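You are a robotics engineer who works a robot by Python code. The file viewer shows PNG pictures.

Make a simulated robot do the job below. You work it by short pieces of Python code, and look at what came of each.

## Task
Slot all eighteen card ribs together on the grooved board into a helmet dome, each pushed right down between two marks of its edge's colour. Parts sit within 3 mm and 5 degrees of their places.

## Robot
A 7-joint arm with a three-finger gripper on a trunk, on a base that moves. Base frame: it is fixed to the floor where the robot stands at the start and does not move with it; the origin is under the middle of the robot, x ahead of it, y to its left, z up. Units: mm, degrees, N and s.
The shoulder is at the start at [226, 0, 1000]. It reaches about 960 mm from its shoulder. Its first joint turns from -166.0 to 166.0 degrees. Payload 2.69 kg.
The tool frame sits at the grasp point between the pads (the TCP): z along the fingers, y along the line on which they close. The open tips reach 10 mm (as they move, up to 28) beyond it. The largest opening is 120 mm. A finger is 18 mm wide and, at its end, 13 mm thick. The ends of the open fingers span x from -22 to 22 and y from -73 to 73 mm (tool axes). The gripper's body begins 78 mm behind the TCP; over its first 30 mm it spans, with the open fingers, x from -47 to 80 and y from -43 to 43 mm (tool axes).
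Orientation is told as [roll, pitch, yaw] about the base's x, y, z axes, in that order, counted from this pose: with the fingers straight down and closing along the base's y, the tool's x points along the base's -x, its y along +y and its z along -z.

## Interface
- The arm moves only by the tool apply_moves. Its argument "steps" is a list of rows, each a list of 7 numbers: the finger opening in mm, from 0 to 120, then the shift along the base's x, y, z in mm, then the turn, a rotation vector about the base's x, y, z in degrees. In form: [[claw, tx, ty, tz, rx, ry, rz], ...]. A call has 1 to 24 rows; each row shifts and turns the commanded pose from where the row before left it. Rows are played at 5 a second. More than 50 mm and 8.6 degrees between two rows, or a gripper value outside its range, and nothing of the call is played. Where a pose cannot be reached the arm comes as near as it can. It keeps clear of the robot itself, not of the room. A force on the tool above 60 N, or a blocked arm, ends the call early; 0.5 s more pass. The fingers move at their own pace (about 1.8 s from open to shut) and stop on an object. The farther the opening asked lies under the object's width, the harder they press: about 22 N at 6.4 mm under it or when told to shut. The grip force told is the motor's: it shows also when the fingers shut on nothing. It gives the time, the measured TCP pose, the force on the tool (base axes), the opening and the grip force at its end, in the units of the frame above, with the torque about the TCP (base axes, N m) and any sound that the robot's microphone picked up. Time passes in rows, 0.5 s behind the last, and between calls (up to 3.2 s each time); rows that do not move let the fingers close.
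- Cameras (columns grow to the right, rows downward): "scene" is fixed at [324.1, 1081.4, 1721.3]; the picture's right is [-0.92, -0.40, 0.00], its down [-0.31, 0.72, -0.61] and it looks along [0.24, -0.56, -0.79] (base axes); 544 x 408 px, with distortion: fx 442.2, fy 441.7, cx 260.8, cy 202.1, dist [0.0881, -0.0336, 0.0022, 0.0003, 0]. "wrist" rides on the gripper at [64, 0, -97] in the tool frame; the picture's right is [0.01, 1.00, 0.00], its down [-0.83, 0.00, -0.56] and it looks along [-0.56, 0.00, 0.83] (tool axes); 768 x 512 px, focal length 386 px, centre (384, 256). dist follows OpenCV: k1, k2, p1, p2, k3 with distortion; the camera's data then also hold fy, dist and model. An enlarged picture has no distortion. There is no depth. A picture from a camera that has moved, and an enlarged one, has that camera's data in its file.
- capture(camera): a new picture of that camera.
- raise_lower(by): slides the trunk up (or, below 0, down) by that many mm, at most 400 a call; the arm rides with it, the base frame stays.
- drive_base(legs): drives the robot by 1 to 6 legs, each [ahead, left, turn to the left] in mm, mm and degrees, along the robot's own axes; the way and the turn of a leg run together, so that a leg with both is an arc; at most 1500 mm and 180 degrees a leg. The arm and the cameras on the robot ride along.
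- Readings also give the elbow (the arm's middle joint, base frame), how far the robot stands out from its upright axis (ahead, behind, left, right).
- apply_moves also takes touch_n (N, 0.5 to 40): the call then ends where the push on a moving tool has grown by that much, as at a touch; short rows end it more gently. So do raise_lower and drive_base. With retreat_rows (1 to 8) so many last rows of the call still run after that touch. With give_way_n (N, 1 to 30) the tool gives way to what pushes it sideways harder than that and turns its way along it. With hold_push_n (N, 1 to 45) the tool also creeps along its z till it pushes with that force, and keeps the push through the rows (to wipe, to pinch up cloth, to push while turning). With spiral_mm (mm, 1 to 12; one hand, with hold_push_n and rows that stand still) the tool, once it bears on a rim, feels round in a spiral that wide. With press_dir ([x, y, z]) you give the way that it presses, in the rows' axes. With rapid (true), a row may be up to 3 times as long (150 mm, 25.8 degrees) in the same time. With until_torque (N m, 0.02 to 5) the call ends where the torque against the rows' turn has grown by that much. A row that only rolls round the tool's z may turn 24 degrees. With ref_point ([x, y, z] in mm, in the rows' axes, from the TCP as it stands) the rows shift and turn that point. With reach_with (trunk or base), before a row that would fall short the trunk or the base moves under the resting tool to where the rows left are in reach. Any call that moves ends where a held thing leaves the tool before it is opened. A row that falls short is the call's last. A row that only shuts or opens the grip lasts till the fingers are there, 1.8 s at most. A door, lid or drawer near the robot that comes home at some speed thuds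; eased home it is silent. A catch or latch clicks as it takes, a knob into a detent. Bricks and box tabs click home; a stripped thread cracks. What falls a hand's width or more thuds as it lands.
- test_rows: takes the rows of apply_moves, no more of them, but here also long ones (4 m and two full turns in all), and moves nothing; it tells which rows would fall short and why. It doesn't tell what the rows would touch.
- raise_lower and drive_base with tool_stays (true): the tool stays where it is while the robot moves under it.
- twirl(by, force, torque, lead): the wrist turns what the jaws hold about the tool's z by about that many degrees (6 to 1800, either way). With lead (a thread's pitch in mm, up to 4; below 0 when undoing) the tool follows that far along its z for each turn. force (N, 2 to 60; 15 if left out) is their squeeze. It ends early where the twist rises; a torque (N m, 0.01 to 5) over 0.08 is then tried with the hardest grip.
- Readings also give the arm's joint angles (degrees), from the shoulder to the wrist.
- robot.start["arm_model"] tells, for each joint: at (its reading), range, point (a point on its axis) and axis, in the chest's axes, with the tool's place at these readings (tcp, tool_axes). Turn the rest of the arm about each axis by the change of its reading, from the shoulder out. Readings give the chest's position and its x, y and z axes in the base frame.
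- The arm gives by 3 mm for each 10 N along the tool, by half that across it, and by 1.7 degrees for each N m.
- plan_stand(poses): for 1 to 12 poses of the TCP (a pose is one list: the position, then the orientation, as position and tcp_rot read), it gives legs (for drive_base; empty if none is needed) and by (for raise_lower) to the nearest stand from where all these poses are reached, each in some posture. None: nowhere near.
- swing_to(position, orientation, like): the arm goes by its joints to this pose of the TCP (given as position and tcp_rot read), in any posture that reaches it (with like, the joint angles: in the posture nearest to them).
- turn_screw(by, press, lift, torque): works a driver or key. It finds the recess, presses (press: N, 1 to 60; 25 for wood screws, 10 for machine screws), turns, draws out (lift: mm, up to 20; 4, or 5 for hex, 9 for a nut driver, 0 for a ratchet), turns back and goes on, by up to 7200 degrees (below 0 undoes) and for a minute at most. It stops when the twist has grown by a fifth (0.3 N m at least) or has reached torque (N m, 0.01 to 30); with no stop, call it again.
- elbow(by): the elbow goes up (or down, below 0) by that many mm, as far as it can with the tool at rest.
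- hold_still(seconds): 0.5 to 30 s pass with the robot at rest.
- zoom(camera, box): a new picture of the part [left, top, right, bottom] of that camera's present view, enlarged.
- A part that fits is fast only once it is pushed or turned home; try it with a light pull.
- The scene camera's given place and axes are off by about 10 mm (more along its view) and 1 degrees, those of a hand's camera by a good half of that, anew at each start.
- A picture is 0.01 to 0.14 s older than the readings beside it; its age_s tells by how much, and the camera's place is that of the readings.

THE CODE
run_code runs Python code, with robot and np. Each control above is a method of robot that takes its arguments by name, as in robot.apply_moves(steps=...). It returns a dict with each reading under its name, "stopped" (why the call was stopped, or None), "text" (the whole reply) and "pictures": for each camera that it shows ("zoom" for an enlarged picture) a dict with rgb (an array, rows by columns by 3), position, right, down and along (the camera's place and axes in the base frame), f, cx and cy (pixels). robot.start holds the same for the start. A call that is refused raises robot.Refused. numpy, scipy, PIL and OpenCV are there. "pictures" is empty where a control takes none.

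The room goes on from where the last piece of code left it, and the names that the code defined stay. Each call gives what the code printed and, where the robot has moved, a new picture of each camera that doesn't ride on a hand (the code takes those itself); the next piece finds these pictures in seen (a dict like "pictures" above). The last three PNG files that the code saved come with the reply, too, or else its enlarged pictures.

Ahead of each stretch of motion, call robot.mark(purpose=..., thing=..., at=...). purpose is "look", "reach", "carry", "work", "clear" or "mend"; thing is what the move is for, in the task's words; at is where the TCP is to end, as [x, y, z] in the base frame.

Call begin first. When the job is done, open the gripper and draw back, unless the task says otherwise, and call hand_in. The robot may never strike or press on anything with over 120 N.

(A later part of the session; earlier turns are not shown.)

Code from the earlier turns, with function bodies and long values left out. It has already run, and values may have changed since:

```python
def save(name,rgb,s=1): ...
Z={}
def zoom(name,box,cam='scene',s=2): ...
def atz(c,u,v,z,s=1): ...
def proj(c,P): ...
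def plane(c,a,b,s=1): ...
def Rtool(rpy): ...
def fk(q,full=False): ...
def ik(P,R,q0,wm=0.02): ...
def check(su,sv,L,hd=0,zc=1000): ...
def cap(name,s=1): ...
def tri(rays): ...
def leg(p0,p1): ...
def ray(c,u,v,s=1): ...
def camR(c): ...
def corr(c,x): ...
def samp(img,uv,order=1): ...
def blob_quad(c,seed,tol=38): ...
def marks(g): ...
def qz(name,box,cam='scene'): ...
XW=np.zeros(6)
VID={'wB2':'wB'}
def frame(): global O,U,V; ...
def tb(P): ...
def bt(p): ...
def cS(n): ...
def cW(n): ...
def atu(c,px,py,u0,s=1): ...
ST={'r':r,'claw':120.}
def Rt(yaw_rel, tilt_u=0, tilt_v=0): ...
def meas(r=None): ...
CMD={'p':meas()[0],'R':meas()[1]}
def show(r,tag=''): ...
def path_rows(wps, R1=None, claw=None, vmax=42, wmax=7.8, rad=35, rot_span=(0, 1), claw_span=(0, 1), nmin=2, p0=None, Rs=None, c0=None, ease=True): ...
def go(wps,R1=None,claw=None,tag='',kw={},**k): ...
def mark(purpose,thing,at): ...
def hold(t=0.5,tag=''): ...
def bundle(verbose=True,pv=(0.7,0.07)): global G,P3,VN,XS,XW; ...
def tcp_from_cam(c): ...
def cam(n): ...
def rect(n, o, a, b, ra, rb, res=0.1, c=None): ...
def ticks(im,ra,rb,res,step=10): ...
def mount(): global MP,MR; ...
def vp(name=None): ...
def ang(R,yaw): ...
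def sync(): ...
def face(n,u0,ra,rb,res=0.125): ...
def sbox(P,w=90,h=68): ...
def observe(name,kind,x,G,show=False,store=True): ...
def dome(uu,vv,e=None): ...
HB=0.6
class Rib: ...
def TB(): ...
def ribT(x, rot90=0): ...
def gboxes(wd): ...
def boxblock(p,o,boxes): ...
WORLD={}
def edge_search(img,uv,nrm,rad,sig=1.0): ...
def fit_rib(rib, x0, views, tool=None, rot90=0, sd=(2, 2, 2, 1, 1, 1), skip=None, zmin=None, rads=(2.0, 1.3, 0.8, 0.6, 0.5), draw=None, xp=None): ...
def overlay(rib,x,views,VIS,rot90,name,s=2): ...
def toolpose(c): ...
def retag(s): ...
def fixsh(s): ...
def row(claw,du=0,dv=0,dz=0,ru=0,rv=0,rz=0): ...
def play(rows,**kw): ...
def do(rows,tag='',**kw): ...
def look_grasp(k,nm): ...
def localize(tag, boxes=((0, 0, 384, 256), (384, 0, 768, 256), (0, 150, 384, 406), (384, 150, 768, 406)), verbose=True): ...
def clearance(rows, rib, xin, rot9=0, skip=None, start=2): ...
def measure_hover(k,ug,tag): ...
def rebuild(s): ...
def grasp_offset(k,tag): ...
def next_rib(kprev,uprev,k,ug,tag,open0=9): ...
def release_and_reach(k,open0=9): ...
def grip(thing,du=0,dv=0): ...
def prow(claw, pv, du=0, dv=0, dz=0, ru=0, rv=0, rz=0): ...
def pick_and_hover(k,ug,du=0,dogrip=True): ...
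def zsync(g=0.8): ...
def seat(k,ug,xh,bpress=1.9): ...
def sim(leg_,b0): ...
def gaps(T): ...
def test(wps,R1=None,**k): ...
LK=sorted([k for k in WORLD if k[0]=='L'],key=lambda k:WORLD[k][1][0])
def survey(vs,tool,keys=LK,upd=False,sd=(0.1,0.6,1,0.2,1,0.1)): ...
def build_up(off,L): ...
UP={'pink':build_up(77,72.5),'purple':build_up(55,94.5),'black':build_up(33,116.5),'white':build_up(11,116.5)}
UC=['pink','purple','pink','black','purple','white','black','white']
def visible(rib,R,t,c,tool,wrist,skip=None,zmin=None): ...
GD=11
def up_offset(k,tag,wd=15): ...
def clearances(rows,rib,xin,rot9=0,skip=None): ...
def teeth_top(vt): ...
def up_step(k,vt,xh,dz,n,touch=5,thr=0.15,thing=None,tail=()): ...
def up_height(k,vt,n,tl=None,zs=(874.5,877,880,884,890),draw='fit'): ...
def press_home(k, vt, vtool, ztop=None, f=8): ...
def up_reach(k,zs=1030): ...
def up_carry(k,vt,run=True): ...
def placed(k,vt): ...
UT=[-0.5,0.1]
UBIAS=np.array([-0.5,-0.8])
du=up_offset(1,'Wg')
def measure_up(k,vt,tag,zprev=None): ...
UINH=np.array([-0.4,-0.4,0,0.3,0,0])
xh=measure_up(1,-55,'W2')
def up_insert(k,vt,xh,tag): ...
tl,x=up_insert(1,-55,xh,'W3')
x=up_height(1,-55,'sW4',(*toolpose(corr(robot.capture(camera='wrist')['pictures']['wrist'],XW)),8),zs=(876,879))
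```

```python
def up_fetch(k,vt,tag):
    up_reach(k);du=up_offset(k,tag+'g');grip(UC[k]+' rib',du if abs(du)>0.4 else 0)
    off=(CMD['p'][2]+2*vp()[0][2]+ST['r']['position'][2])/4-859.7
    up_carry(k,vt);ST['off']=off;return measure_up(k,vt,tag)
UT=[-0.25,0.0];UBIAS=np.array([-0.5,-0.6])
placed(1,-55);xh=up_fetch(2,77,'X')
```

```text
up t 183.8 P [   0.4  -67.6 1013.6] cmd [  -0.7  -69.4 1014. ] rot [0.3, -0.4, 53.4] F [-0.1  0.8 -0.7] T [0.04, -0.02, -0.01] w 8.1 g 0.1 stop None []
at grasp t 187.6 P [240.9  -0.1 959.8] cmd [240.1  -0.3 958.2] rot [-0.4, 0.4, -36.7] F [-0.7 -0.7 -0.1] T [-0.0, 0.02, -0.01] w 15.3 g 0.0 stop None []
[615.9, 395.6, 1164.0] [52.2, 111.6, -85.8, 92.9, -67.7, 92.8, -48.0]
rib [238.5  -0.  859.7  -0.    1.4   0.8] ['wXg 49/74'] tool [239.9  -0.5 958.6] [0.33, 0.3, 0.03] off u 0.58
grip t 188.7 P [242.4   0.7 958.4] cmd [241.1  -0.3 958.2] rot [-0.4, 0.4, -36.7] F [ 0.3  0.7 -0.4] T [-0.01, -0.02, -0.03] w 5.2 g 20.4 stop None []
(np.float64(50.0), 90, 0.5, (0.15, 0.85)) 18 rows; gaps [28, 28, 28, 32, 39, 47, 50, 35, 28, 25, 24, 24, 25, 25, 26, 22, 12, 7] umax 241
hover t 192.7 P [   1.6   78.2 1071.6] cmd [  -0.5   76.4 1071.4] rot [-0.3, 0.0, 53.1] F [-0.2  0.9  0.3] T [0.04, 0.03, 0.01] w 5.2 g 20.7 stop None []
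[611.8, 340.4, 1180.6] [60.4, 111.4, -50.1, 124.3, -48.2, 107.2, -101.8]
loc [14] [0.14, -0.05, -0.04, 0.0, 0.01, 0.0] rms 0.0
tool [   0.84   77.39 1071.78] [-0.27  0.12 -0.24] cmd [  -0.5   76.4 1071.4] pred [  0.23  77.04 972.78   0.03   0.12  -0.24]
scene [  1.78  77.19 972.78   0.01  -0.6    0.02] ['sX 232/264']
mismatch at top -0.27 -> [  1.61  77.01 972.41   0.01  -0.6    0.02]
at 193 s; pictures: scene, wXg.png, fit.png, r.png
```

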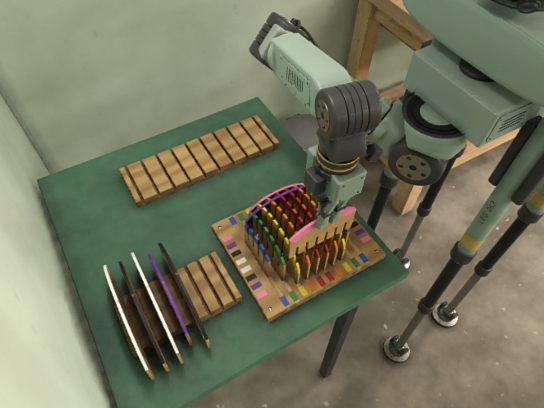

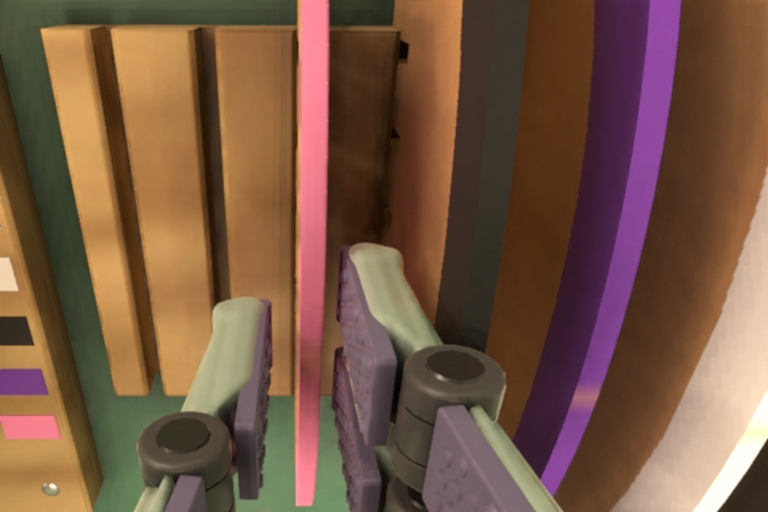

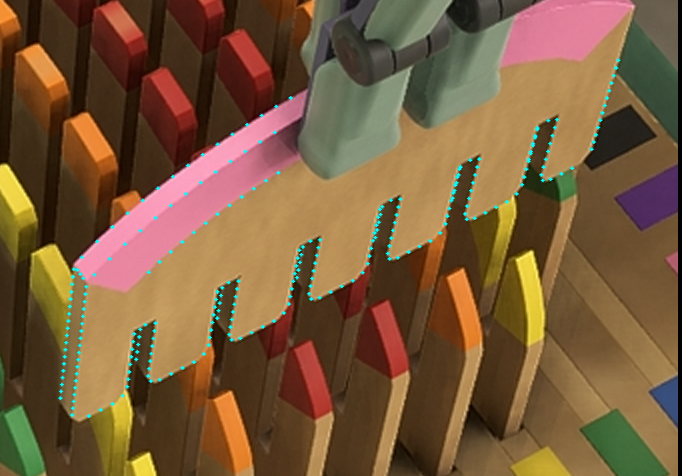

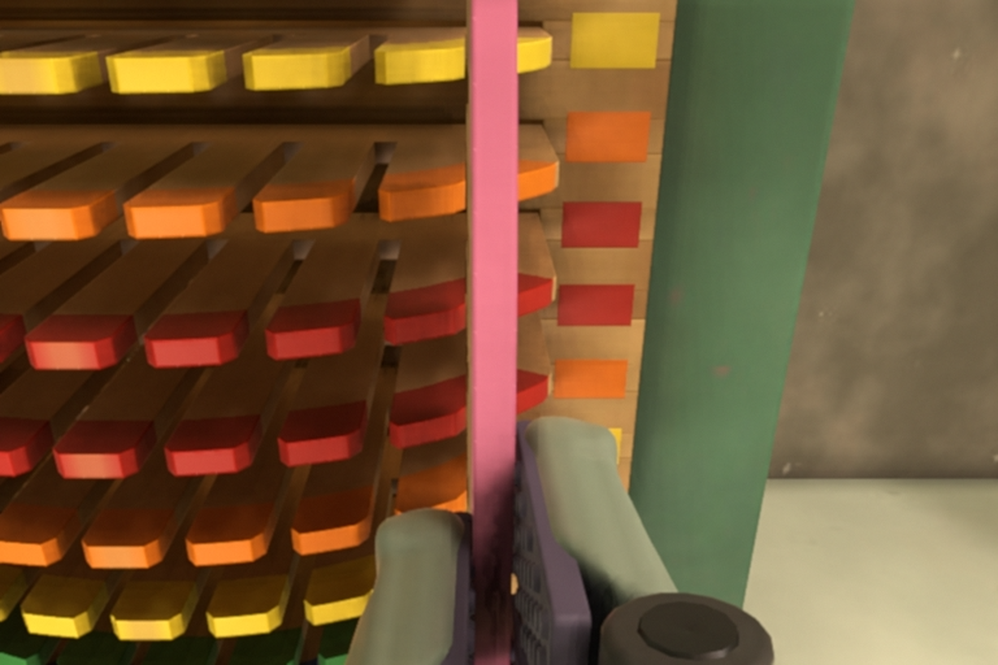

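```python
_loc=localize
def localize(tag,verbose=True): return _loc(tag,boxes=((0,0,384,256),(384,0,768,256),(0,150,384,406),(384,150,768,406),(280,0,520,160),(280,90,520,250)),verbose=verbose)
r=up_step(2,77,xh,26,7);assert not r['stopped'];xh=measure_up(2,77,'X2')
```

```text
down t 194.5 P [   0.4   77.2 1045.3] cmd [  -1.1   76.5 1045.4] rot [-0.3, 0.4, 53.1] F [-0.5 -0.4 -0.5] T [0.01, 0.03, -0.02] w 5.2 g 19.8 stop None []
loc [12, 13, 14, 15] [0.68, -0.6, -0.74, 0.03, 0.06, -0.01] rms 0.05
tool [  -0.03   77.31 1045.08] [-0.11  0.55 -0.18] cmd [  -1.08   76.49 1045.39] pred [ -1.38  77.23 946.08   0.19   0.55  -0.18]
scene [  0.09  77.29 946.09   0.16  -0.19   0.01] ['sX2 216/250']
mismatch at top -0.18 -> [ -0.03  77.17 945.83   0.16  -0.19   0.01]
at 195 s; pictures: scene, fit.png, r.png
```

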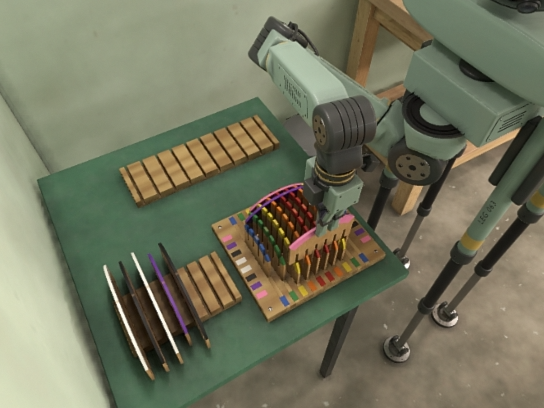

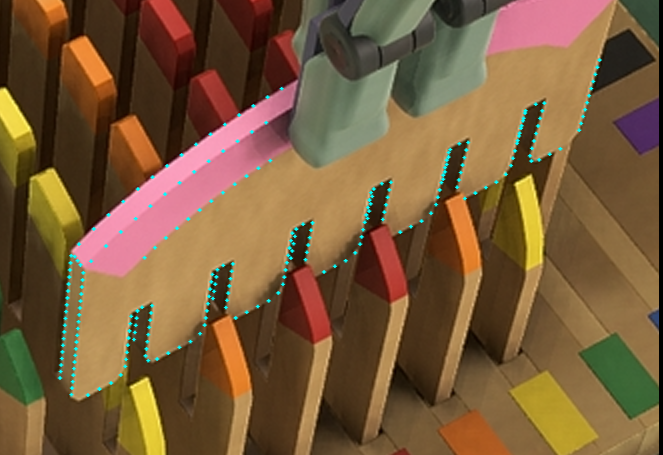

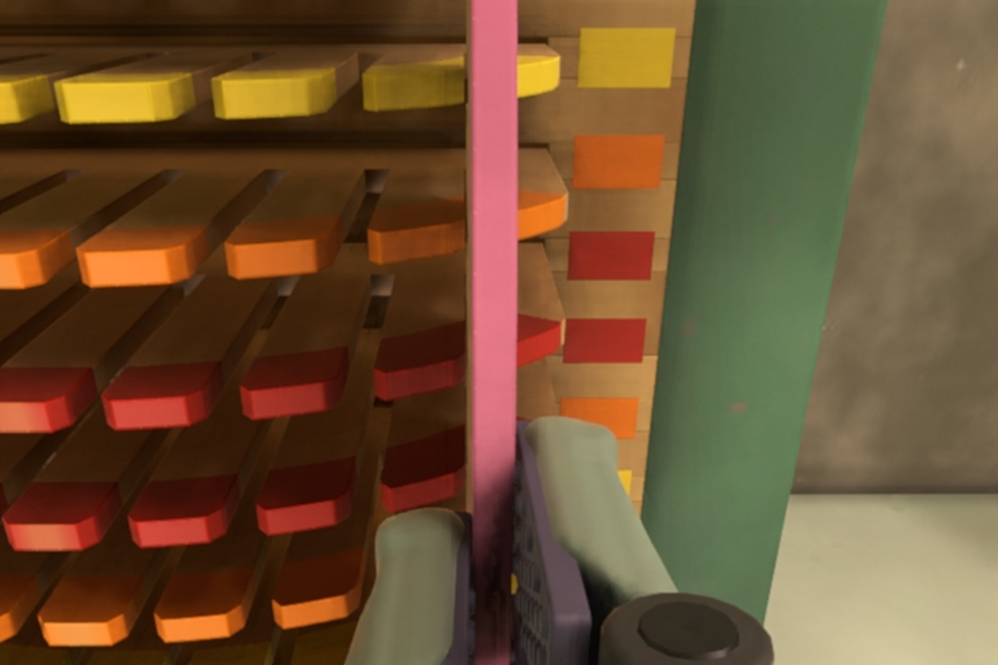

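```python
def up_finish(k,vt,xh,tag):
    tl,x=up_insert(k,vt,xh,tag);assert x[2]<882
    r=press_home(k,vt,tb(tl[0])[1]);qz('s'+tag+'b',sbox([0,vt,950],150,113))
    x=up_height(k,vt,'s'+tag+'b',(*toolpose(corr(robot.capture(camera='wrist')['pictures']['wrist'],XW)),8),zs=(876,879));assert r['stopped'] and x[2]<877.5;placed(k,vt)
up_finish(2,77,xh,'X3');zoom('sX5',sbox([0,85,900],100,75),s=1.6)
```

```text
down t 197.1 P [  1.5  78.1 999.8] cmd [  -0.7   76.4 1000. ] rot [-0.7, 0.8, 53.1] F [ 0.1  0.7 -0.5] T [-0.02, -0.03, -0.02] w 5.2 g 20.6 stop None []
TCP z 1000.3 wanted 999.5
let go t 198.0 P [   1.5   77.5 1002.3] cmd [  -0.7   76.4 1002. ] rot [-0.7, 0.8, 53.1] F [-1.  -0.2 -0.2] T [-0.03, 0.01, 0.01] w 8.1 g 0.1 stop None []
loc [12, 13, 14] [0.94, 0.25, -0.39, -0.01, 0.04, 0.02] rms 0.02
seated? [0.05, 77.1, 876.68, -0.0, -0.14, 0.31] ['sX3 89/142']
press t 201.4 P [  1.3  92.  984.7] cmd [ -0.7  90.3 984.8] rot [-0.7, 0.8, 53.1] F [-0.3  2.5  0.7] T [0.05, -0.04, -0.02] w 8.1 g 0.1 stop stopped in row 13: the force on the tool changed by as much as was asked; the commanded pose now lies on the row's line, as far along as the tool got []
tip contact: TCP 984.8 above seated top by 21.3
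seated? [-0.09, 77.1, 878.04, -0.0, 0.18, 0.11] ['sX3b 81/117']
Traceback (most recent call last):
  File "code82", line 5, in <module>
    up_finish(2,77,xh,'X3');zoom('sX5',sbox([0,85,900],100,75),s=1.6)
    ~~~~~~~~~^^^^^^^^^^^^^^
  File "code82", line 4, in up_finish
    x=up_height(k,vt,'s'+tag+'b',(*toolpose(corr(robot.capture(camera='wrist')['pictures']['wrist'],XW)),8),zs=(876,879));assert r['stopped'] and x[2]<877.5;placed(k,vt)
                                                                                                                                 ^^^^^^^^^^^^^^^^^^^^^^^^^^^
AssertionError
at 201 s; pictures: scene, s.png, fit.png
```

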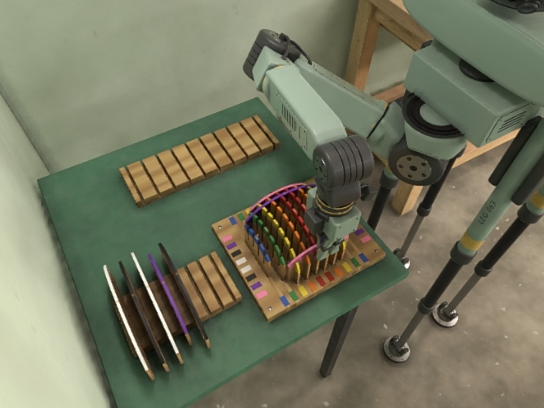

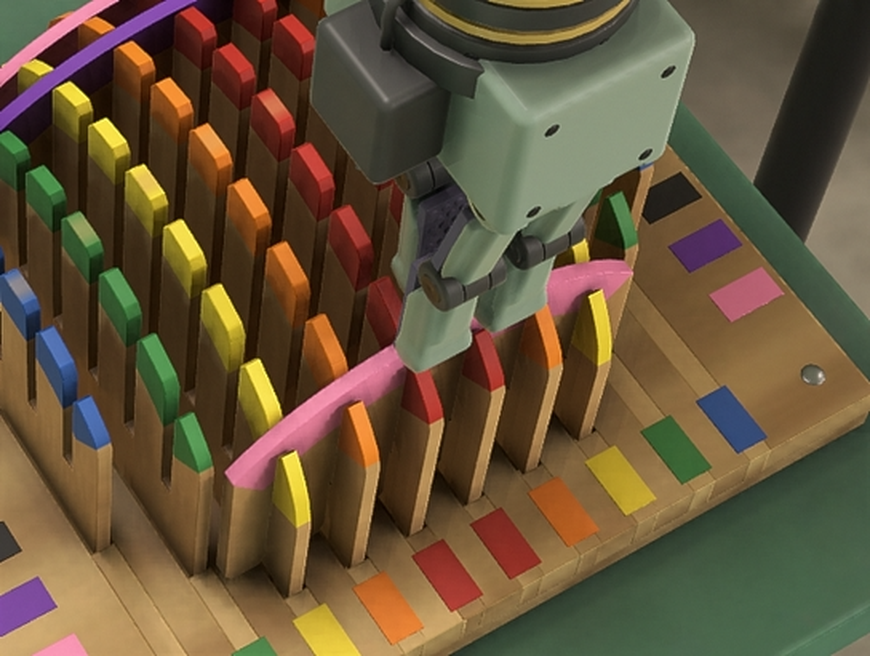

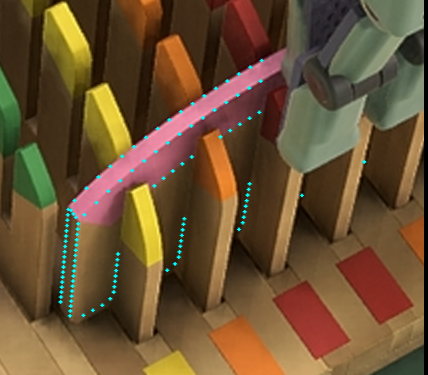

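```python
p=tb(CMD['p']);mark('clear','placed pink rib',p+[0,0,14]);do([row(9,dz=5),row(9,dz=9)],'up');zsync()
qz('sX4',sbox([0,77,930],130,98));x=up_height(2,77,'sX4',(*toolpose(corr(robot.capture(camera='wrist')['pictures']['wrist'],XW)),8),zs=(875,877))
zoom('sX5',sbox([55,80,890],45,34),s=1.8)
```

```text
up t 202.2 P [  1.9  90.5 999.4] cmd [ -0.7  90.3 998.8] rot [-0.7, 0.8, 53.1] F [-0.2  0.4 -0.2] T [0.03, 0.03, -0.02] w 8.1 g 0.0 stop None []
seated? [0.55, 77.1, 877.14, 0.0, -0.13, 0.04] ['sX4 95/131']
sX5 5352.5 -134.3 -663.0 (410, 544, 3)
at 202 s; pictures: scene, fit.png, sX5.png
```

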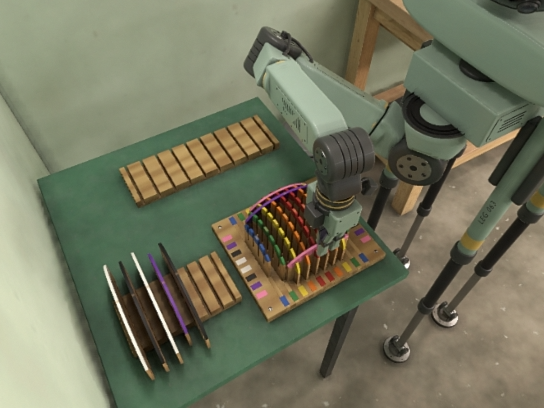

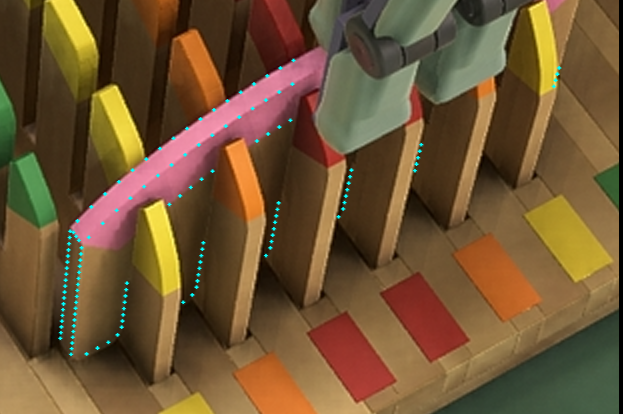

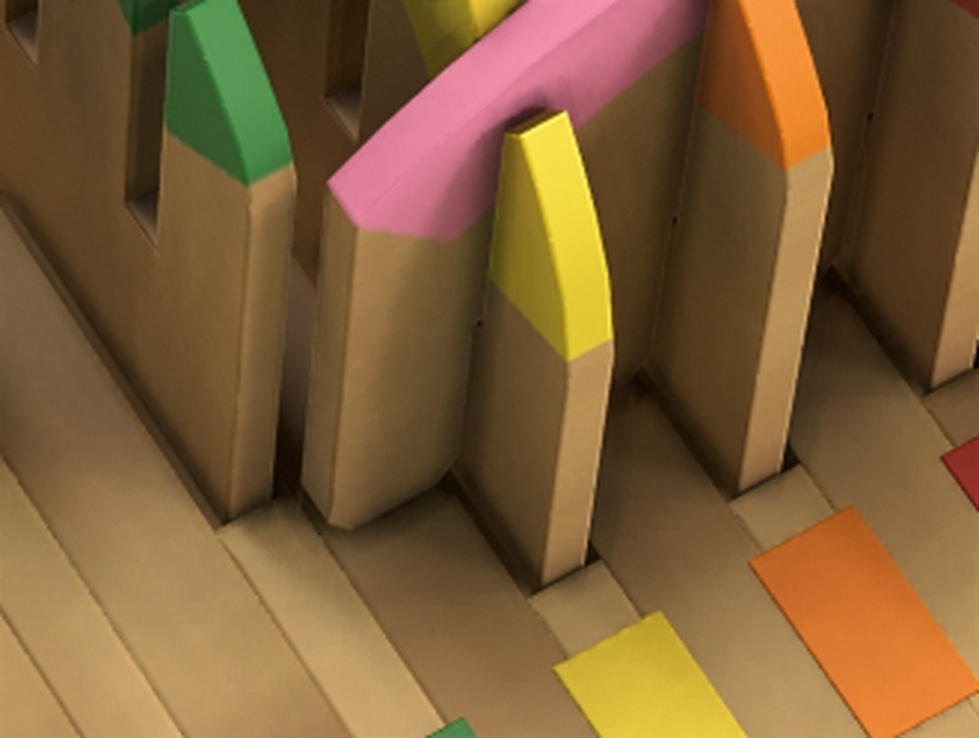

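```python
placed(2,76.6)
def lowshift(tag,tl=None):
    qz('s'+tag+'1',[235,195,335,290]);qz('s'+tag+'2',[275,180,365,280]);out=[]
    for k in LK:
        rb,x,r9=WORLD[k];f=fit_rib(rb,[x[0],0,861.6,0,0,0],[(n,cam(n)) for n in('s'+tag+'1','s'+tag+'2')],tl,sd=(0.1,0.6,0.02,0.02,0.2,0.02),rads=(1.3,.8,.6,.5),zmin=877,skip=k);out.append(f[0][[0,1,4]])
    out=np.array(out);print(np.round(out.T,2).tolist());return out[2:8,1].mean()
VS=lowshift('X6',(*toolpose(corr(robot.capture(camera='wrist')['pictures']['wrist'],XW)),8));print(VS)
```

```text
Traceback (most recent call last):
  File "code84", line 7, in <module>
    VS=lowshift('X6',(*toolpose(corr(robot.capture(camera='wrist')['pictures']['wrist'],XW)),8));print(VS)
  File "code84", line 5, in lowshift
    rb,x,r9=WORLD[k];f=fit_rib(rb,[x[0],0,861.6,0,0,0],[(n,cam(n)) for n in('s'+tag+'1','s'+tag+'2')],tl,sd=(0.1,0.6,0.02,0.02,0.2,0.02),rads=(1.3,.8,.6,.5),zmin=877,skip=k);out.append(f[0][[0,1,4]])
                       ~~~~~~~^^^^^^^^^^^^^^^^^^^^^^^^^^^^^^^^^^^^^^^^^^^^^^^^^^^^^^^^^^^^^^^^^^^^^^^^^^^^^^^^^^^^^^^^^^^^^^^^^^^^^^^^^^^^^^^^^^^^^^^^^^^^^^^^^^^^^^^^^^^^^^^
  File "code31", line 88, in fit_rib
    r=least_squares(f,x,loss='cauchy',f_scale=1.0);x=r.x
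  File "code31", line 87, in f
    R,t=ribT(x,rot90);return np.r_[np.concatenate([((proj(c,E@R.T+t)-q)*nr).sum(1)*sc*np.sqrt(wt)/max(0.15,rad*0.25) for n,c,E,q,nr,sc,wt in data]),(x-xp)/np.array(sd)]
                                   ~~~~~~~~~~~~~~^^^^^^^^^^^^^^^^^^^^^^^^^^^^^^^^^^^^^^^^^^^^^^^^^^^^^^^^^^^^^^^^^^^^^^^^^^^^^^^^^^^^^^^^^^^^^^^^^^
ValueError: need at least one array to concatenate
at 202 s; pictures: 521_zoom.png, 522_zoom.png
```

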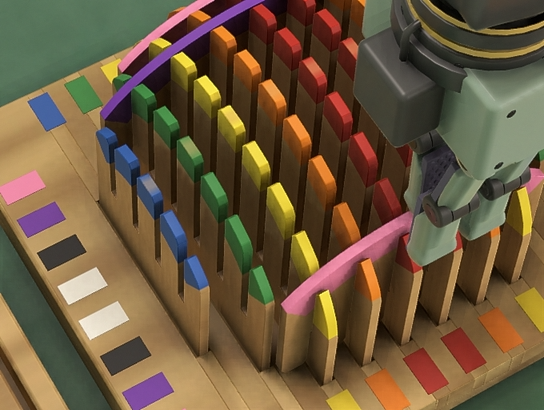

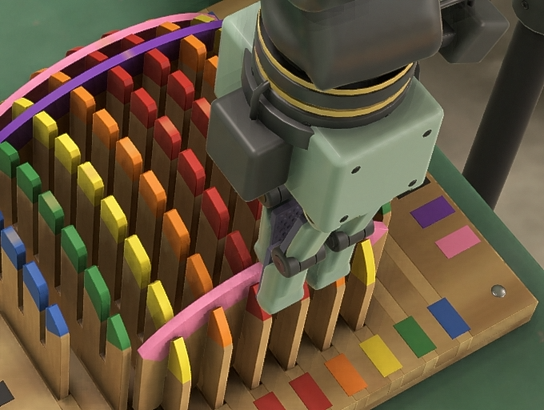

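```python
def up_reach(k,zs=1030,up=True):
    rib,x,_=WORLD['U%d'%k];p=tb(CMD['p']);tgt=np.array([x[0]-0.6,x[1]-0.3,x[2]+rib.H+GD-0.5])
    if up: mark('clear','placed rib',[p[0],p[1],p[2]+12]);do([row(ST['claw'],dz=4),row(ST['claw'],dz=8)],'up');zsync();p=tb(CMD['p'])
    mark('reach',UC[k]+' rib',tgt);zs=max(zs,p[2]+10)
    rows=path_rows([bt(w_) for w_ in [[p[0],p[1],zs],[tgt[0],tgt[1],max(zs-5,tgt[2]+50)],tgt]],Rt(-90,0.1),15,vmax=42,wmax=8.4,rad=[14,22],rot_span=(0.03,0.80),claw_span=(0.2,0.5))
    t=robot.test_rows(steps=[[float(a) for a in q] for q in rows[:24]])['text'];assert 'every row' in t,t
    r=do(rows,'at grasp');print(r['elbow'],r['joint angles']);assert not r['stopped'];return r
def lowshift(tag,tl=None):
    qz('s'+tag+'1',[235,195,335,290]);qz('s'+tag+'2',[275,180,365,280]);out=[]
    for k in LK:
        rb,x,r9=WORLD[k]
        try: f=fit_rib(rb,[x[0],0,861.6,0,0,0],[(n,cam(n)) for n in('s'+tag+'1','s'+tag+'2')],tl,sd=(0.1,0.6,0.02,0.02,0.2,0.02),rads=(1.3,.8,.6,.5),zmin=877,skip=k);out.append(f[0][[0,1,4]])
        except ValueError: out.append([np.nan]*3)
    out=np.array(out);print(np.round(out.T,2).tolist());return float(np.nanmedian(out[2:8,1]))
def up_fetch(k,vt,tag,up=True):
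    global VS
    up_reach(k,up=up);VS=lowshift(tag+'l');print('lower ribs v',round(VS,2));du=up_offset(k,tag+'g');grip(UC[k]+' rib',du if abs(du)>0.4 else 0)
    off=(CMD['p'][2]+2*vp()[0][2]+ST['r']['position'][2])/4-859.7
    up_carry(k,vt);ST['off']=off;return measure_up(k,vt,tag)
xh=up_fetch(3,-33,'Y',up=False)
```

```text
at grasp t 206.0 P [270.7   0.5 979.6] cmd [268.4  -0.3 980.2] rot [0.1, 0.0, -36.6] F [ 0.1 -0.4  0.6] T [-0.01, 0.03, -0.01] w 14.8 g 0.0 stop None []
[614.6, 424.7, 1156.1] [47.5, 110.5, -84.4, 84.7, -70.1, 97.1, -50.8]
[[-99.12, -77.06, -55.01, -33.03, -11.02, 11.01, 33.25, 55.27, 77.08, 99.19], [0.66, 0.06, -0.44, -0.45, -0.47, -0.4, -0.37, -0.26, -0.4, 1.13], [0.15, 0.13, 0.08, 0.02, 0.05, 0.06, -0.02, -0.11, 0.02, -0.13]]
lower ribs v -0.42
rib [270.8   0.  859.7   0.   -0.6  -0.1] ['wYg 54/56'] tool [270.4   0.2 978.4] [-0.18, -0.16, 0.18] off u -0.68
grip t 207.2 P [270.7   0.3 979.6] cmd [268.4  -0.3 980.2] rot [0.2, 0.0, -36.6] F [-0.3  0.1  0.9] T [-0.0, -0.03, -0.05] w 5.3 g 20.6 stop None []
(np.float64(50.0), 130, 0.5, (0.15, 0.85)) 18 rows; gaps [28, 28, 29, 32, 37, 42, 48, 40, 26, 18, 15, 13, 12, 13, 15, 16, 13, 8] umax 269
hover t 211.3 P [   1.4  -33.4 1111.5] cmd [  -0.5  -33.6 1112.8] rot [-0.3, 0.0, 53.6] F [-0.9  0.1  0. ] T [-0.02, 0.01, 0.01] w 5.3 g 20.8 stop None []
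[587.2, 232.4, 1184.8] [79.8, 112.2, -46.0, 118.8, -46.4, 112.6, -123.3]
loc [9] [0.3, -0.05, 0.05, 0.0, 0.03, 0.0] rms 0.03
tool [   0.88  -32.6  1111.08] [-0.22 -0.13  0.36] cmd [  -0.5   -33.6  1112.76] pred [  0.75 -32.83 991.64   0.08  -0.13   0.36]
scene [  1.18 -33.06 991.64  -0.15   0.05   0.41] ['sY 321/420']
mismatch at top -0.28 -> [  1.02 -33.28 991.3   -0.15   0.05   0.41]
at 211 s; pictures: scene, wYg.png, fit.png, r.png
```

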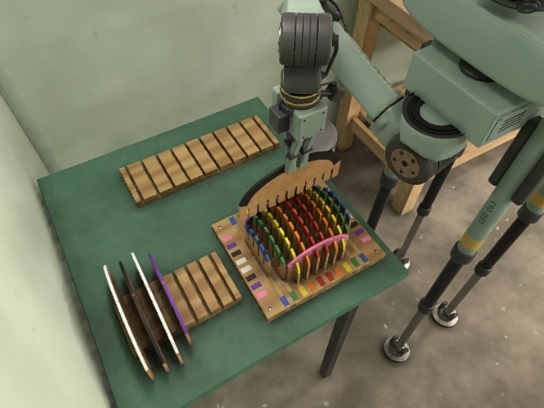

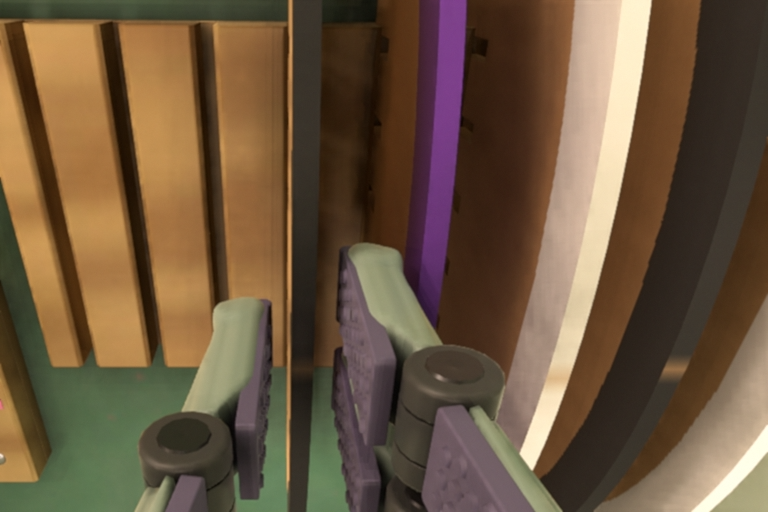

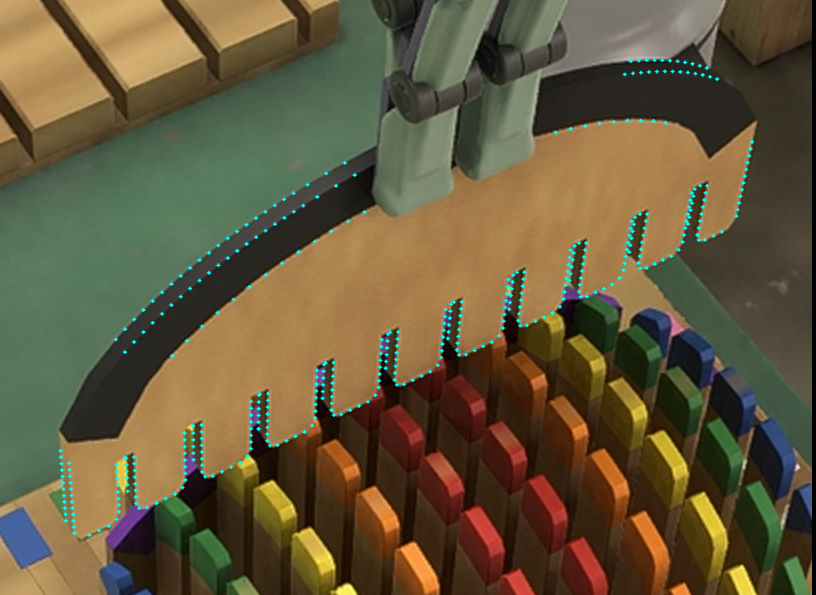

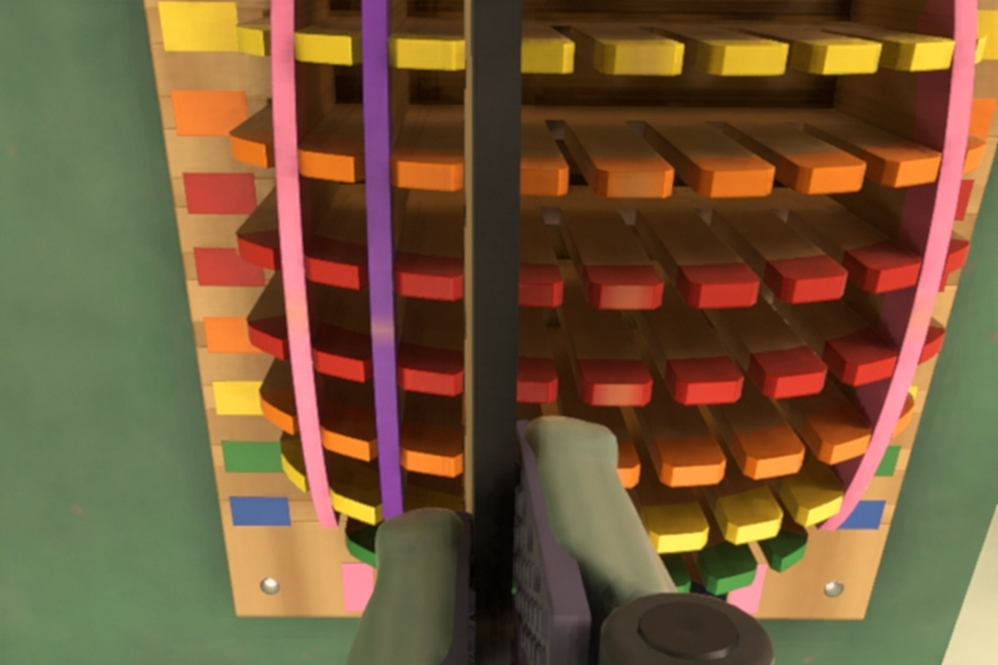

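```python
def up_step(k,vt,xh,dz,n,touch=5,thr=0.15):
    off=ST['off'];du=0-xh[0];dv=vt+VS*0.7-xh[1];ru,rv,rz=[-a if abs(a)>thr else 0 for a in xh[3:6]];rz*=0.8;assert abs(du)<3.5 and abs(dv)<3.5
    rows=[prow(0,[0,0,-off],du*0.7,dv*0.7,-min(2,dz/n),ru*0.7,rv*0.7,rz*0.7),prow(0,[0,0,-off],du*0.3,dv*0.3,-min(3,dz/n),ru*0.3,rv*0.3,rz*0.3)]
    rest=dz-min(2,dz/n)-min(3,dz/n);rows+=[row(0,dz=-rest/(n-2))]*(n-2)
    r=play(rows,touch_n=touch);show(r,'down');return r
def press_home(k,vt,vtool,ztop=None,f=8):
    rib=UP[UC[k]];p=tb(CMD['p']);w=ST['r']['gripper_width'];c=ST['claw'];vtg=vt+VS+np.sign(vt)*(w/2+(8.3 if abs(vt)>40 else 6.5))+0.4;dv=vtg-vtool
    zt=875.5+rib.H+24;z=(ST['r']['position'][2]+2*vp()[0][2])/3;d=z-zt;mark('work','press the '+UC[k]+' rib right down',[p[0],p[1]+dv,p[2]-d])
    a=max(0,d-3.5);n=int(np.ceil(a/4.5)) if a>0.5 else 0
    rows=[row(c,dv=dv/3)]*3+[row(c,dz=-a/max(n,1))]*n+[row(c,dz=-1.6)]*7
    r=play(rows[:24],touch_n=f);show(r,'press');z2=(ST['r']['position'][2]+2*vp()[0][2])/3;print('tip contact: TCP',round(z2,1),'above seated top by',round(z2-875.5-rib.H,1));return r
def up_finish(k,vt,xh,tag):
    tl,x=up_insert(k,vt,xh,tag);assert x[2]<880.5
    r=press_home(k,vt,tb(tl[0])[1]);qz('s'+tag+'b',sbox([0,vt,950],150,113))
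    x=up_height(k,vt+VS,'s'+tag+'b',(*toolpose(corr(robot.capture(camera='wrist')['pictures']['wrist'],XW)),8),zs=(876,879));assert r['stopped'] and x[2]<877.8;placed(k,vt)
r=up_step(3,-33,xh,xh[2]-teeth_top(-33)+23,7);assert not r['stopped'];xh=measure_up(3,-33,'Y2')
```

```text
down t 213.0 P [   2.   -33.  1083.6] cmd [  -1.5  -33.9 1084.7] rot [0.0, 0.3, 52.9] F [-0.3 -0.6 -0.1] T [0.01, 0.01, 0.01] w 5.3 g 20.2 stop None []
loc [9] [0.52, 0.27, 0.12, -0.02, 0.05, -0.0] rms 0.03
tool [   0.51  -33.52 1083.8 ] [ 0.06  0.32 -0.25] cmd [  -1.52  -33.93 1084.75] pred [ -0.56 -33.17 964.36   0.36   0.32  -0.25]
scene [  0.4  -33.39 964.36  -0.15   0.39  -0.05] ['sY2 261/375']
mismatch at top -0.79 -> [ -0.04 -34.01 963.38  -0.15   0.39  -0.05]
at 213 s; pictures: scene, fit.png, r.png
```

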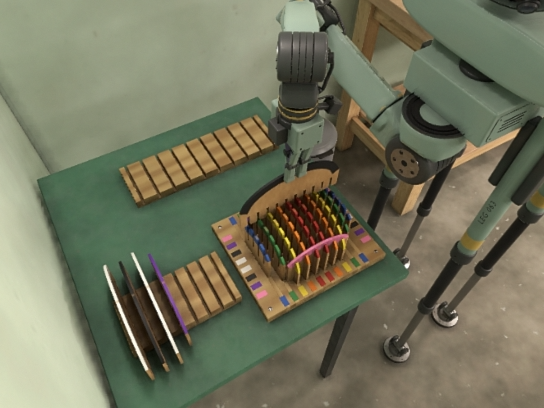

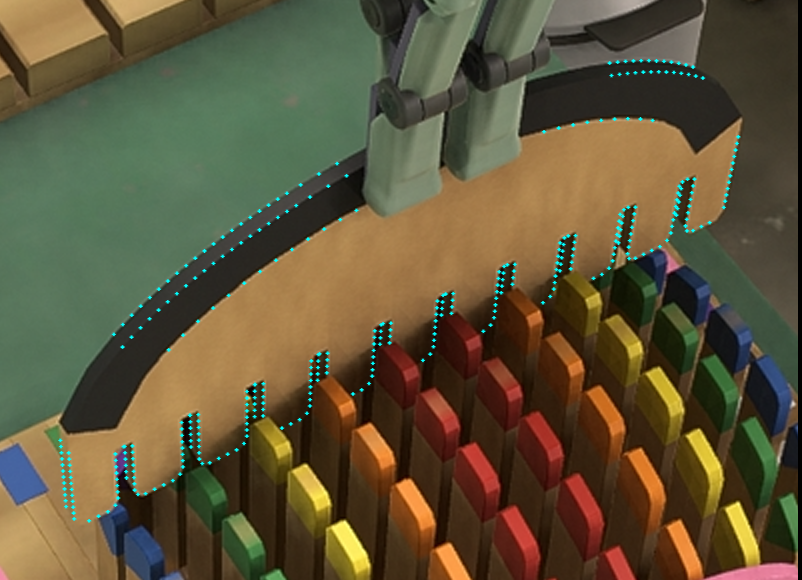

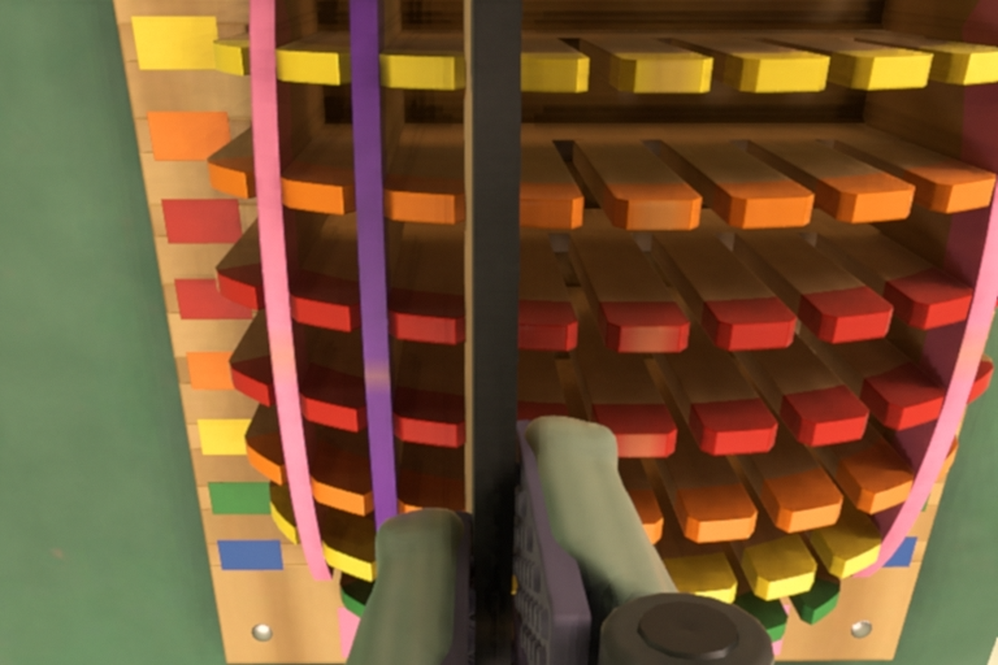

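```python
up_finish(3,-33,xh,'Y3')
```

```text
down t 216.5 P [  -1.2  -31.4 1014.2] cmd [  -2.3  -33.2 1015. ] rot [0.1, -0.4, 53.0] F [ 0.4 -0.9 -0.6] T [-0.02, 0.01, 0.02] w 5.3 g 20.3 stop None []
TCP z 1013.6 wanted 1013.0
let go t 217.4 P [  -0.4  -31.8 1016.8] cmd [  -2.3  -33.2 1017. ] rot [0.1, -0.4, 53.0] F [-0.1 -0.1  0.6] T [-0.02, -0.01, 0.0] w 8.0 g 0.1 stop None []
loc [] [0.0, 0.0, 0.0, 0.0, 0.0, 0.0] rms None
seated? [0.01, -32.9, 874.83, 0.01, -0.26, 0.02] ['sY3 101/116']
press t 219.8 P [  -1.3  -41.8 1009.3] cmd [  -2.3  -42.7 1009.3] rot [0.1, -0.4, 53.0] F [-0.9 -0.1  1.5] T [0.01, 0.02, 0.01] w 7.9 g 0.1 stop stopped in row 9: the force on the tool changed by as much as was asked; the commanded pose now lies on the row's line, as far along as the tool got []
tip contact: TCP 1009.4 above seated top by 23.9
seated? [-0.13, -33.32, 874.28, 0.01, -0.31, 0.11] ['sY3b 104/132']
at 220 s; pictures: scene, s.png, fit.png
```

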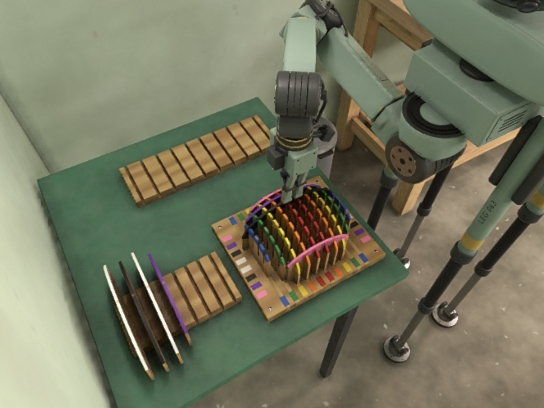

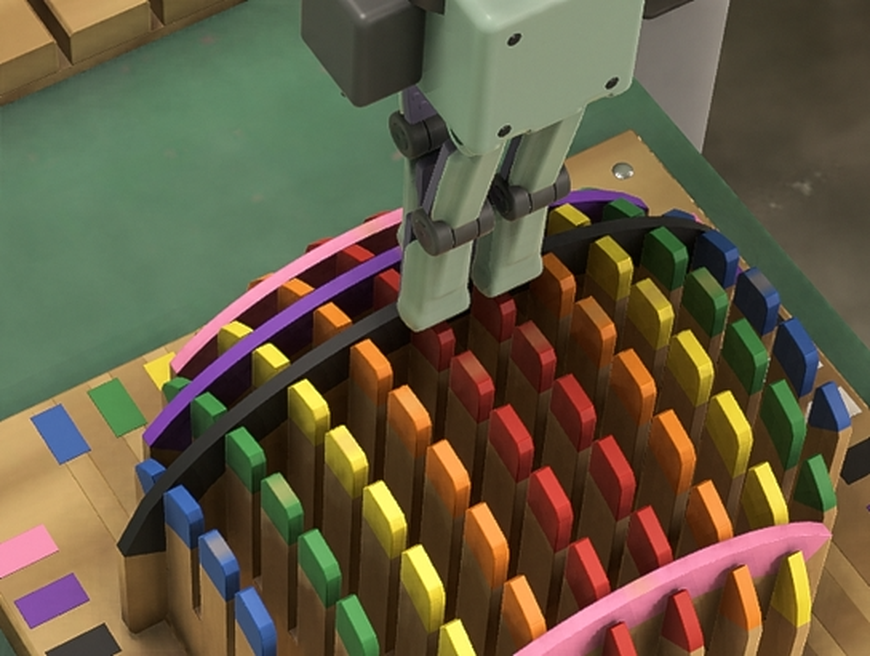

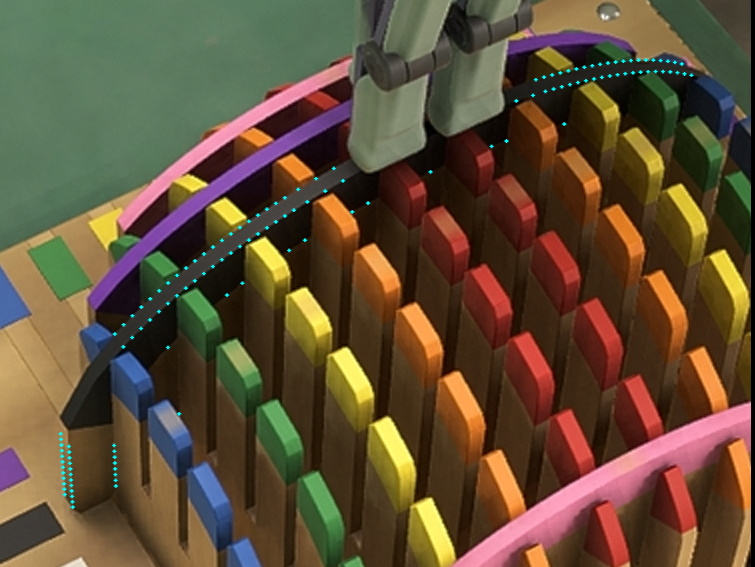

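```python
def up_approach(k,vt,tag):
    xh=up_fetch(k,vt,tag);r=up_step(k,vt,xh,xh[2]-teeth_top(vt)+23,7);assert not r['stopped'];return measure_up(k,vt,tag+'2')
UBIAS=np.array([-1.2,-0.8])
xh=up_approach(4,55,'Za')
```

```text
up t 220.7 P [  -0.9  -41.7 1021.4] cmd [  -2.3  -42.7 1021.3] rot [0.1, -0.4, 53.0] F [ 0.7  0.1 -0.7] T [-0.05, -0.01, 0.0] w 8.1 g 0.0 stop None []
at grasp t 224.4 P [300.4   0.2 972.1] cmd [296.4  -0.3 972.3] rot [-0.3, 0.1, -36.9] F [-0.5 -0.4  0. ] T [-0.03, 0.0, 0.0] w 14.8 g 0.1 stop None []
[607.5, 445.9, 1164.5] [43.3, 111.7, -89.7, 77.4, -68.5, 95.1, -54.9]
[[-99.47, -77.06, -54.99, -32.88, -11.05, 11.13, 33.34, 55.41, 77.3, 99.14], [0.62, 0.41, -0.1, 0.15, 0.09, 0.07, 0.12, 0.22, 0.12, 0.31], [0.46, 0.19, 0.08, 0.03, 0.06, 0.06, -0.02, -0.12, -0.03, 0.07]]
lower ribs v 0.1
rib [297.4   0.  859.7   0.    0.1   0.1] ['wZag 59/61'] tool [298.9   0.3 971.6] [0.19, 0.27, 0.01] off u -1.5
grip t 225.1 P [296.5  -0.6 972.8] cmd [295.3  -0.3 972.3] rot [-0.2, 0.1, -36.9] F [0.4 0.9 0.2] T [0.04, -0.06, -0.01] w 5.1 g 20.8 stop None []
(np.float64(50.0), 90, 0.5, (0.15, 0.85)) 18 rows; gaps [28, 28, 29, 34, 44, 53, 62, 54, 36, 25, 19, 18, 18, 18, 19, 20, 13, 8] umax 297
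hover t 229.2 P [   2.1   53.8 1099.3] cmd [  -1.2   54.2 1097.9] rot [-0.4, -0.1, 53.5] F [-0.1  1.1 -0.3] T [-0.01, -0.01, -0.01] w 5.1 g 20.7 stop None []
[610.4, 324.3, 1180.8] [62.6, 111.0, -46.6, 121.4, -46.8, 111.5, -104.6]
loc [12, 14] [0.48, 0.48, 0.57, -0.07, 0.07, -0.03] rms 0.04
tool [   0.6    55.11 1098.6 ] [-0.24 -0.08  0.14] cmd [  -1.2    54.2  1097.95] pred [  0.36  54.83 986.13   0.06  -0.08   0.14]
scene [  0.22  54.66 986.13  -0.11  -0.21   0.11] ['sZa 296/360']
mismatch at top -0.19 -> [  0.1   54.52 985.87  -0.11  -0.21   0.11]
down t 231.1 P [   1.    55.1 1070.2] cmd [  -0.9   54.8 1068.5] rot [-0.1, 0.4, 53.5] F [-0.2  0.3  0.1] T [0.01, 0.01, 0.01] w 5.1 g 20.6 stop None []
loc [14] [1.11, -0.46, -0.35, 0.04, 0.06, 0.02] rms 0.09
tool [   1.14   55.11 1068.53] [-0.12  0.37  0.13] cmd [  -0.89   54.75 1068.46] pred [  0.01  55.06 956.06   0.18   0.37   0.13]
scene [ -0.06  54.65 956.06  -0.01   0.22   0.15] ['sZa2 252/332']
mismatch at top 0.01 -> [ -0.06  54.65 956.07  -0.01   0.22   0.15]
at 231 s; pictures: scene, wZag.png, fit.png, r.png
```

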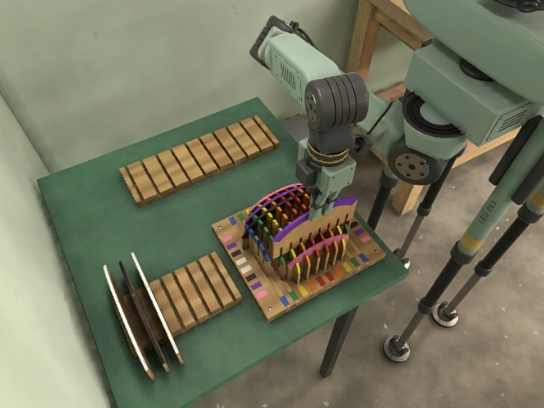

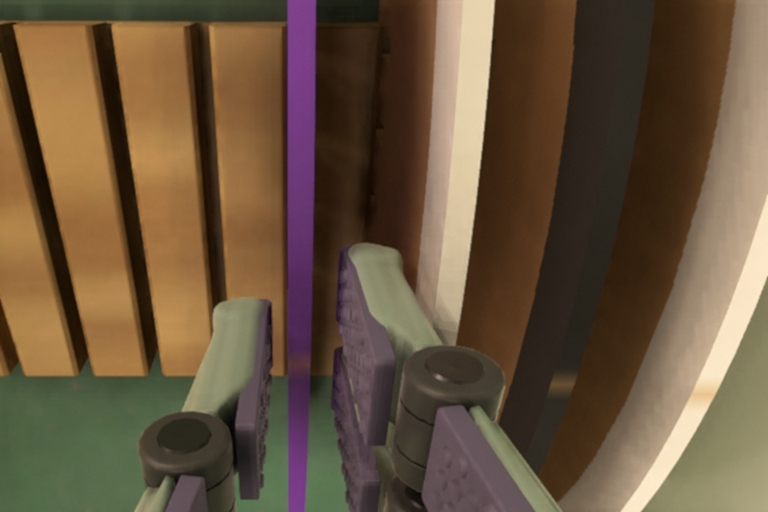

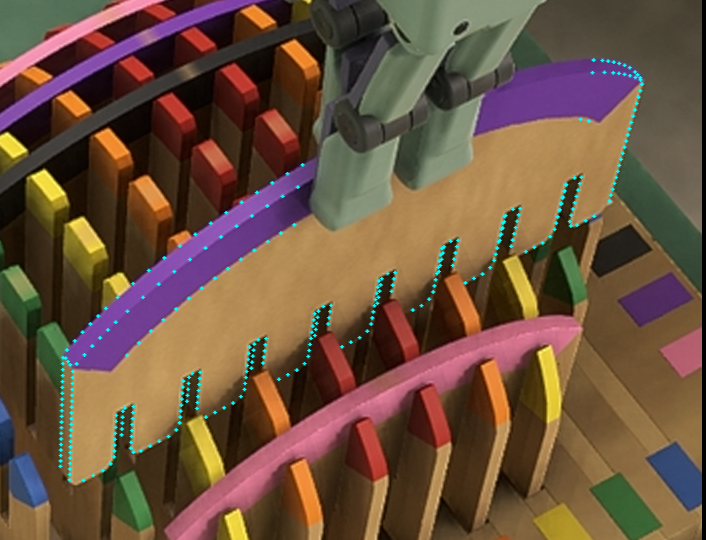

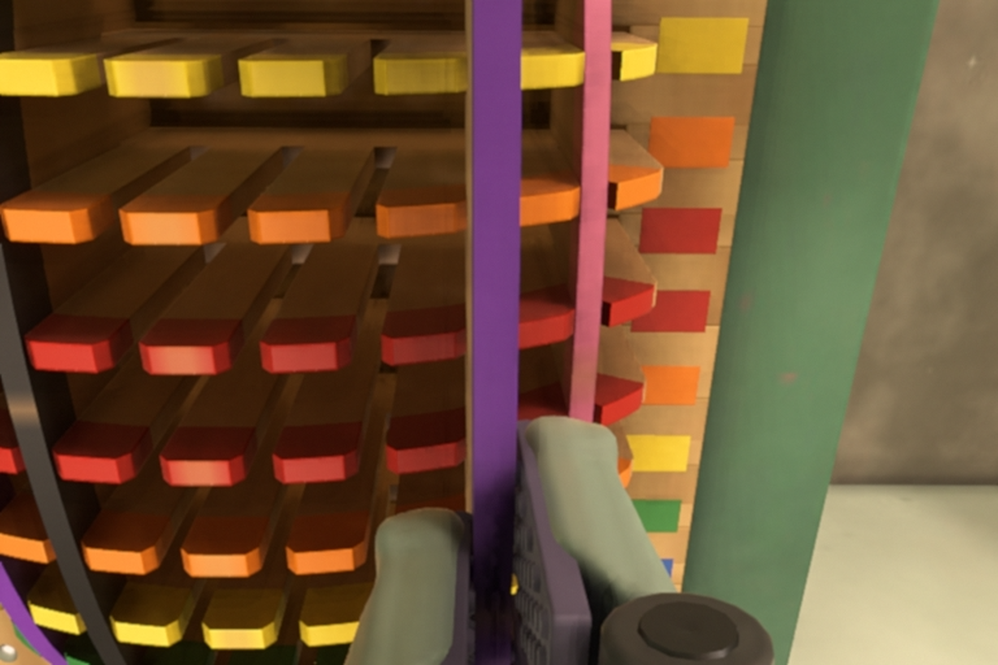

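```python
up_finish(4,55,xh,'Za3')
print('wall foot',tb(atz(cam('wZa2_r'),900,484,0,1.3)),tb(atz(cW('wV'),720,188,0)),tb(atz(cW('wA'),560,232,0)))
print('table far edge',tb(atz(cam('wZa2_r'),826,500,853.3,1.3)),tb(atz(cS('sT2'),200,510,853.3,2)),tb(atz(cW('wV'),300,429,853.3)))
# hand's size from the scene picture at the first pre-grasp
for nm,uv,z in [('ring L',(355,50),1025+160),('ring R',(619,45),1025+160),('body L',(291,125),1025+130),('body R',(682,122),1025+130)]: print(nm,tb(atz(cS('sg'),*uv,z,2))-[-98.4,-326.4,1025.4])
zoom('hand',[270,60,380,230],s=2)
```

```text
down t 234.3 P [   0.8   55.8 1009.1] cmd [  -1.3   55.2 1008.4] rot [-0.3, -0.1, 53.4] F [ 0.5 -0.2 -0.4] T [-0.07, -0.05, -0.01] w 5.1 g 20.3 stop None []
TCP z 1009.0 wanted 1008.5
let go t 235.4 P [   0.2   56.3 1010.8] cmd [  -1.3   55.2 1010.4] rot [-0.3, -0.1, 53.4] F [-0.1  1.1  0.3] T [-0.01, -0.01, 0.0] w 7.9 g 0.0 stop None []
loc [] [0.0, 0.0, 0.0, 0.0, 0.0, 0.0] rms None
seated? [0.07, 55.1, 875.74, -0.02, 0.14, 0.07] ['sZa3 100/129']
press t 238.0 P [   0.9   68.4 1001.5] cmd [  -1.3   67.2 1001.5] rot [-0.4, -0.1, 53.4] F [-0.1  1.  -0.1] T [-0.03, 0.03, 0.02] w 7.9 g 0.0 stop stopped in row 10: the force on the tool changed by as much as was asked; the commanded pose now lies on the row's line, as far along as the tool got []
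tip contact: TCP 1001.5 above seated top by 23.9
seated? [-0.39, 55.21, 875.66, -0.0, 0.14, 0.06] ['sZa3b 89/119']
wall foot [463.5 616.    0. ] [ 465.7 1053.9    0. ] [ 511.9 -283.1    0. ]
table far edge [ 80.9 178.5 853.3] [455.7 -31.5 853.3] [ 455.5 -196.1  853.3]
ring L [ 28.9  -9.  159.6]
ring R [-26.5  20.9 159.6]
body L [ 35.9 -31.  129.6]
body R [-48.1  16.5 129.6]
hand 1070.5 117.6 342.1 (410, 544, 3)
at 238 s; pictures: scene, s.png, fit.png, hand.png
```

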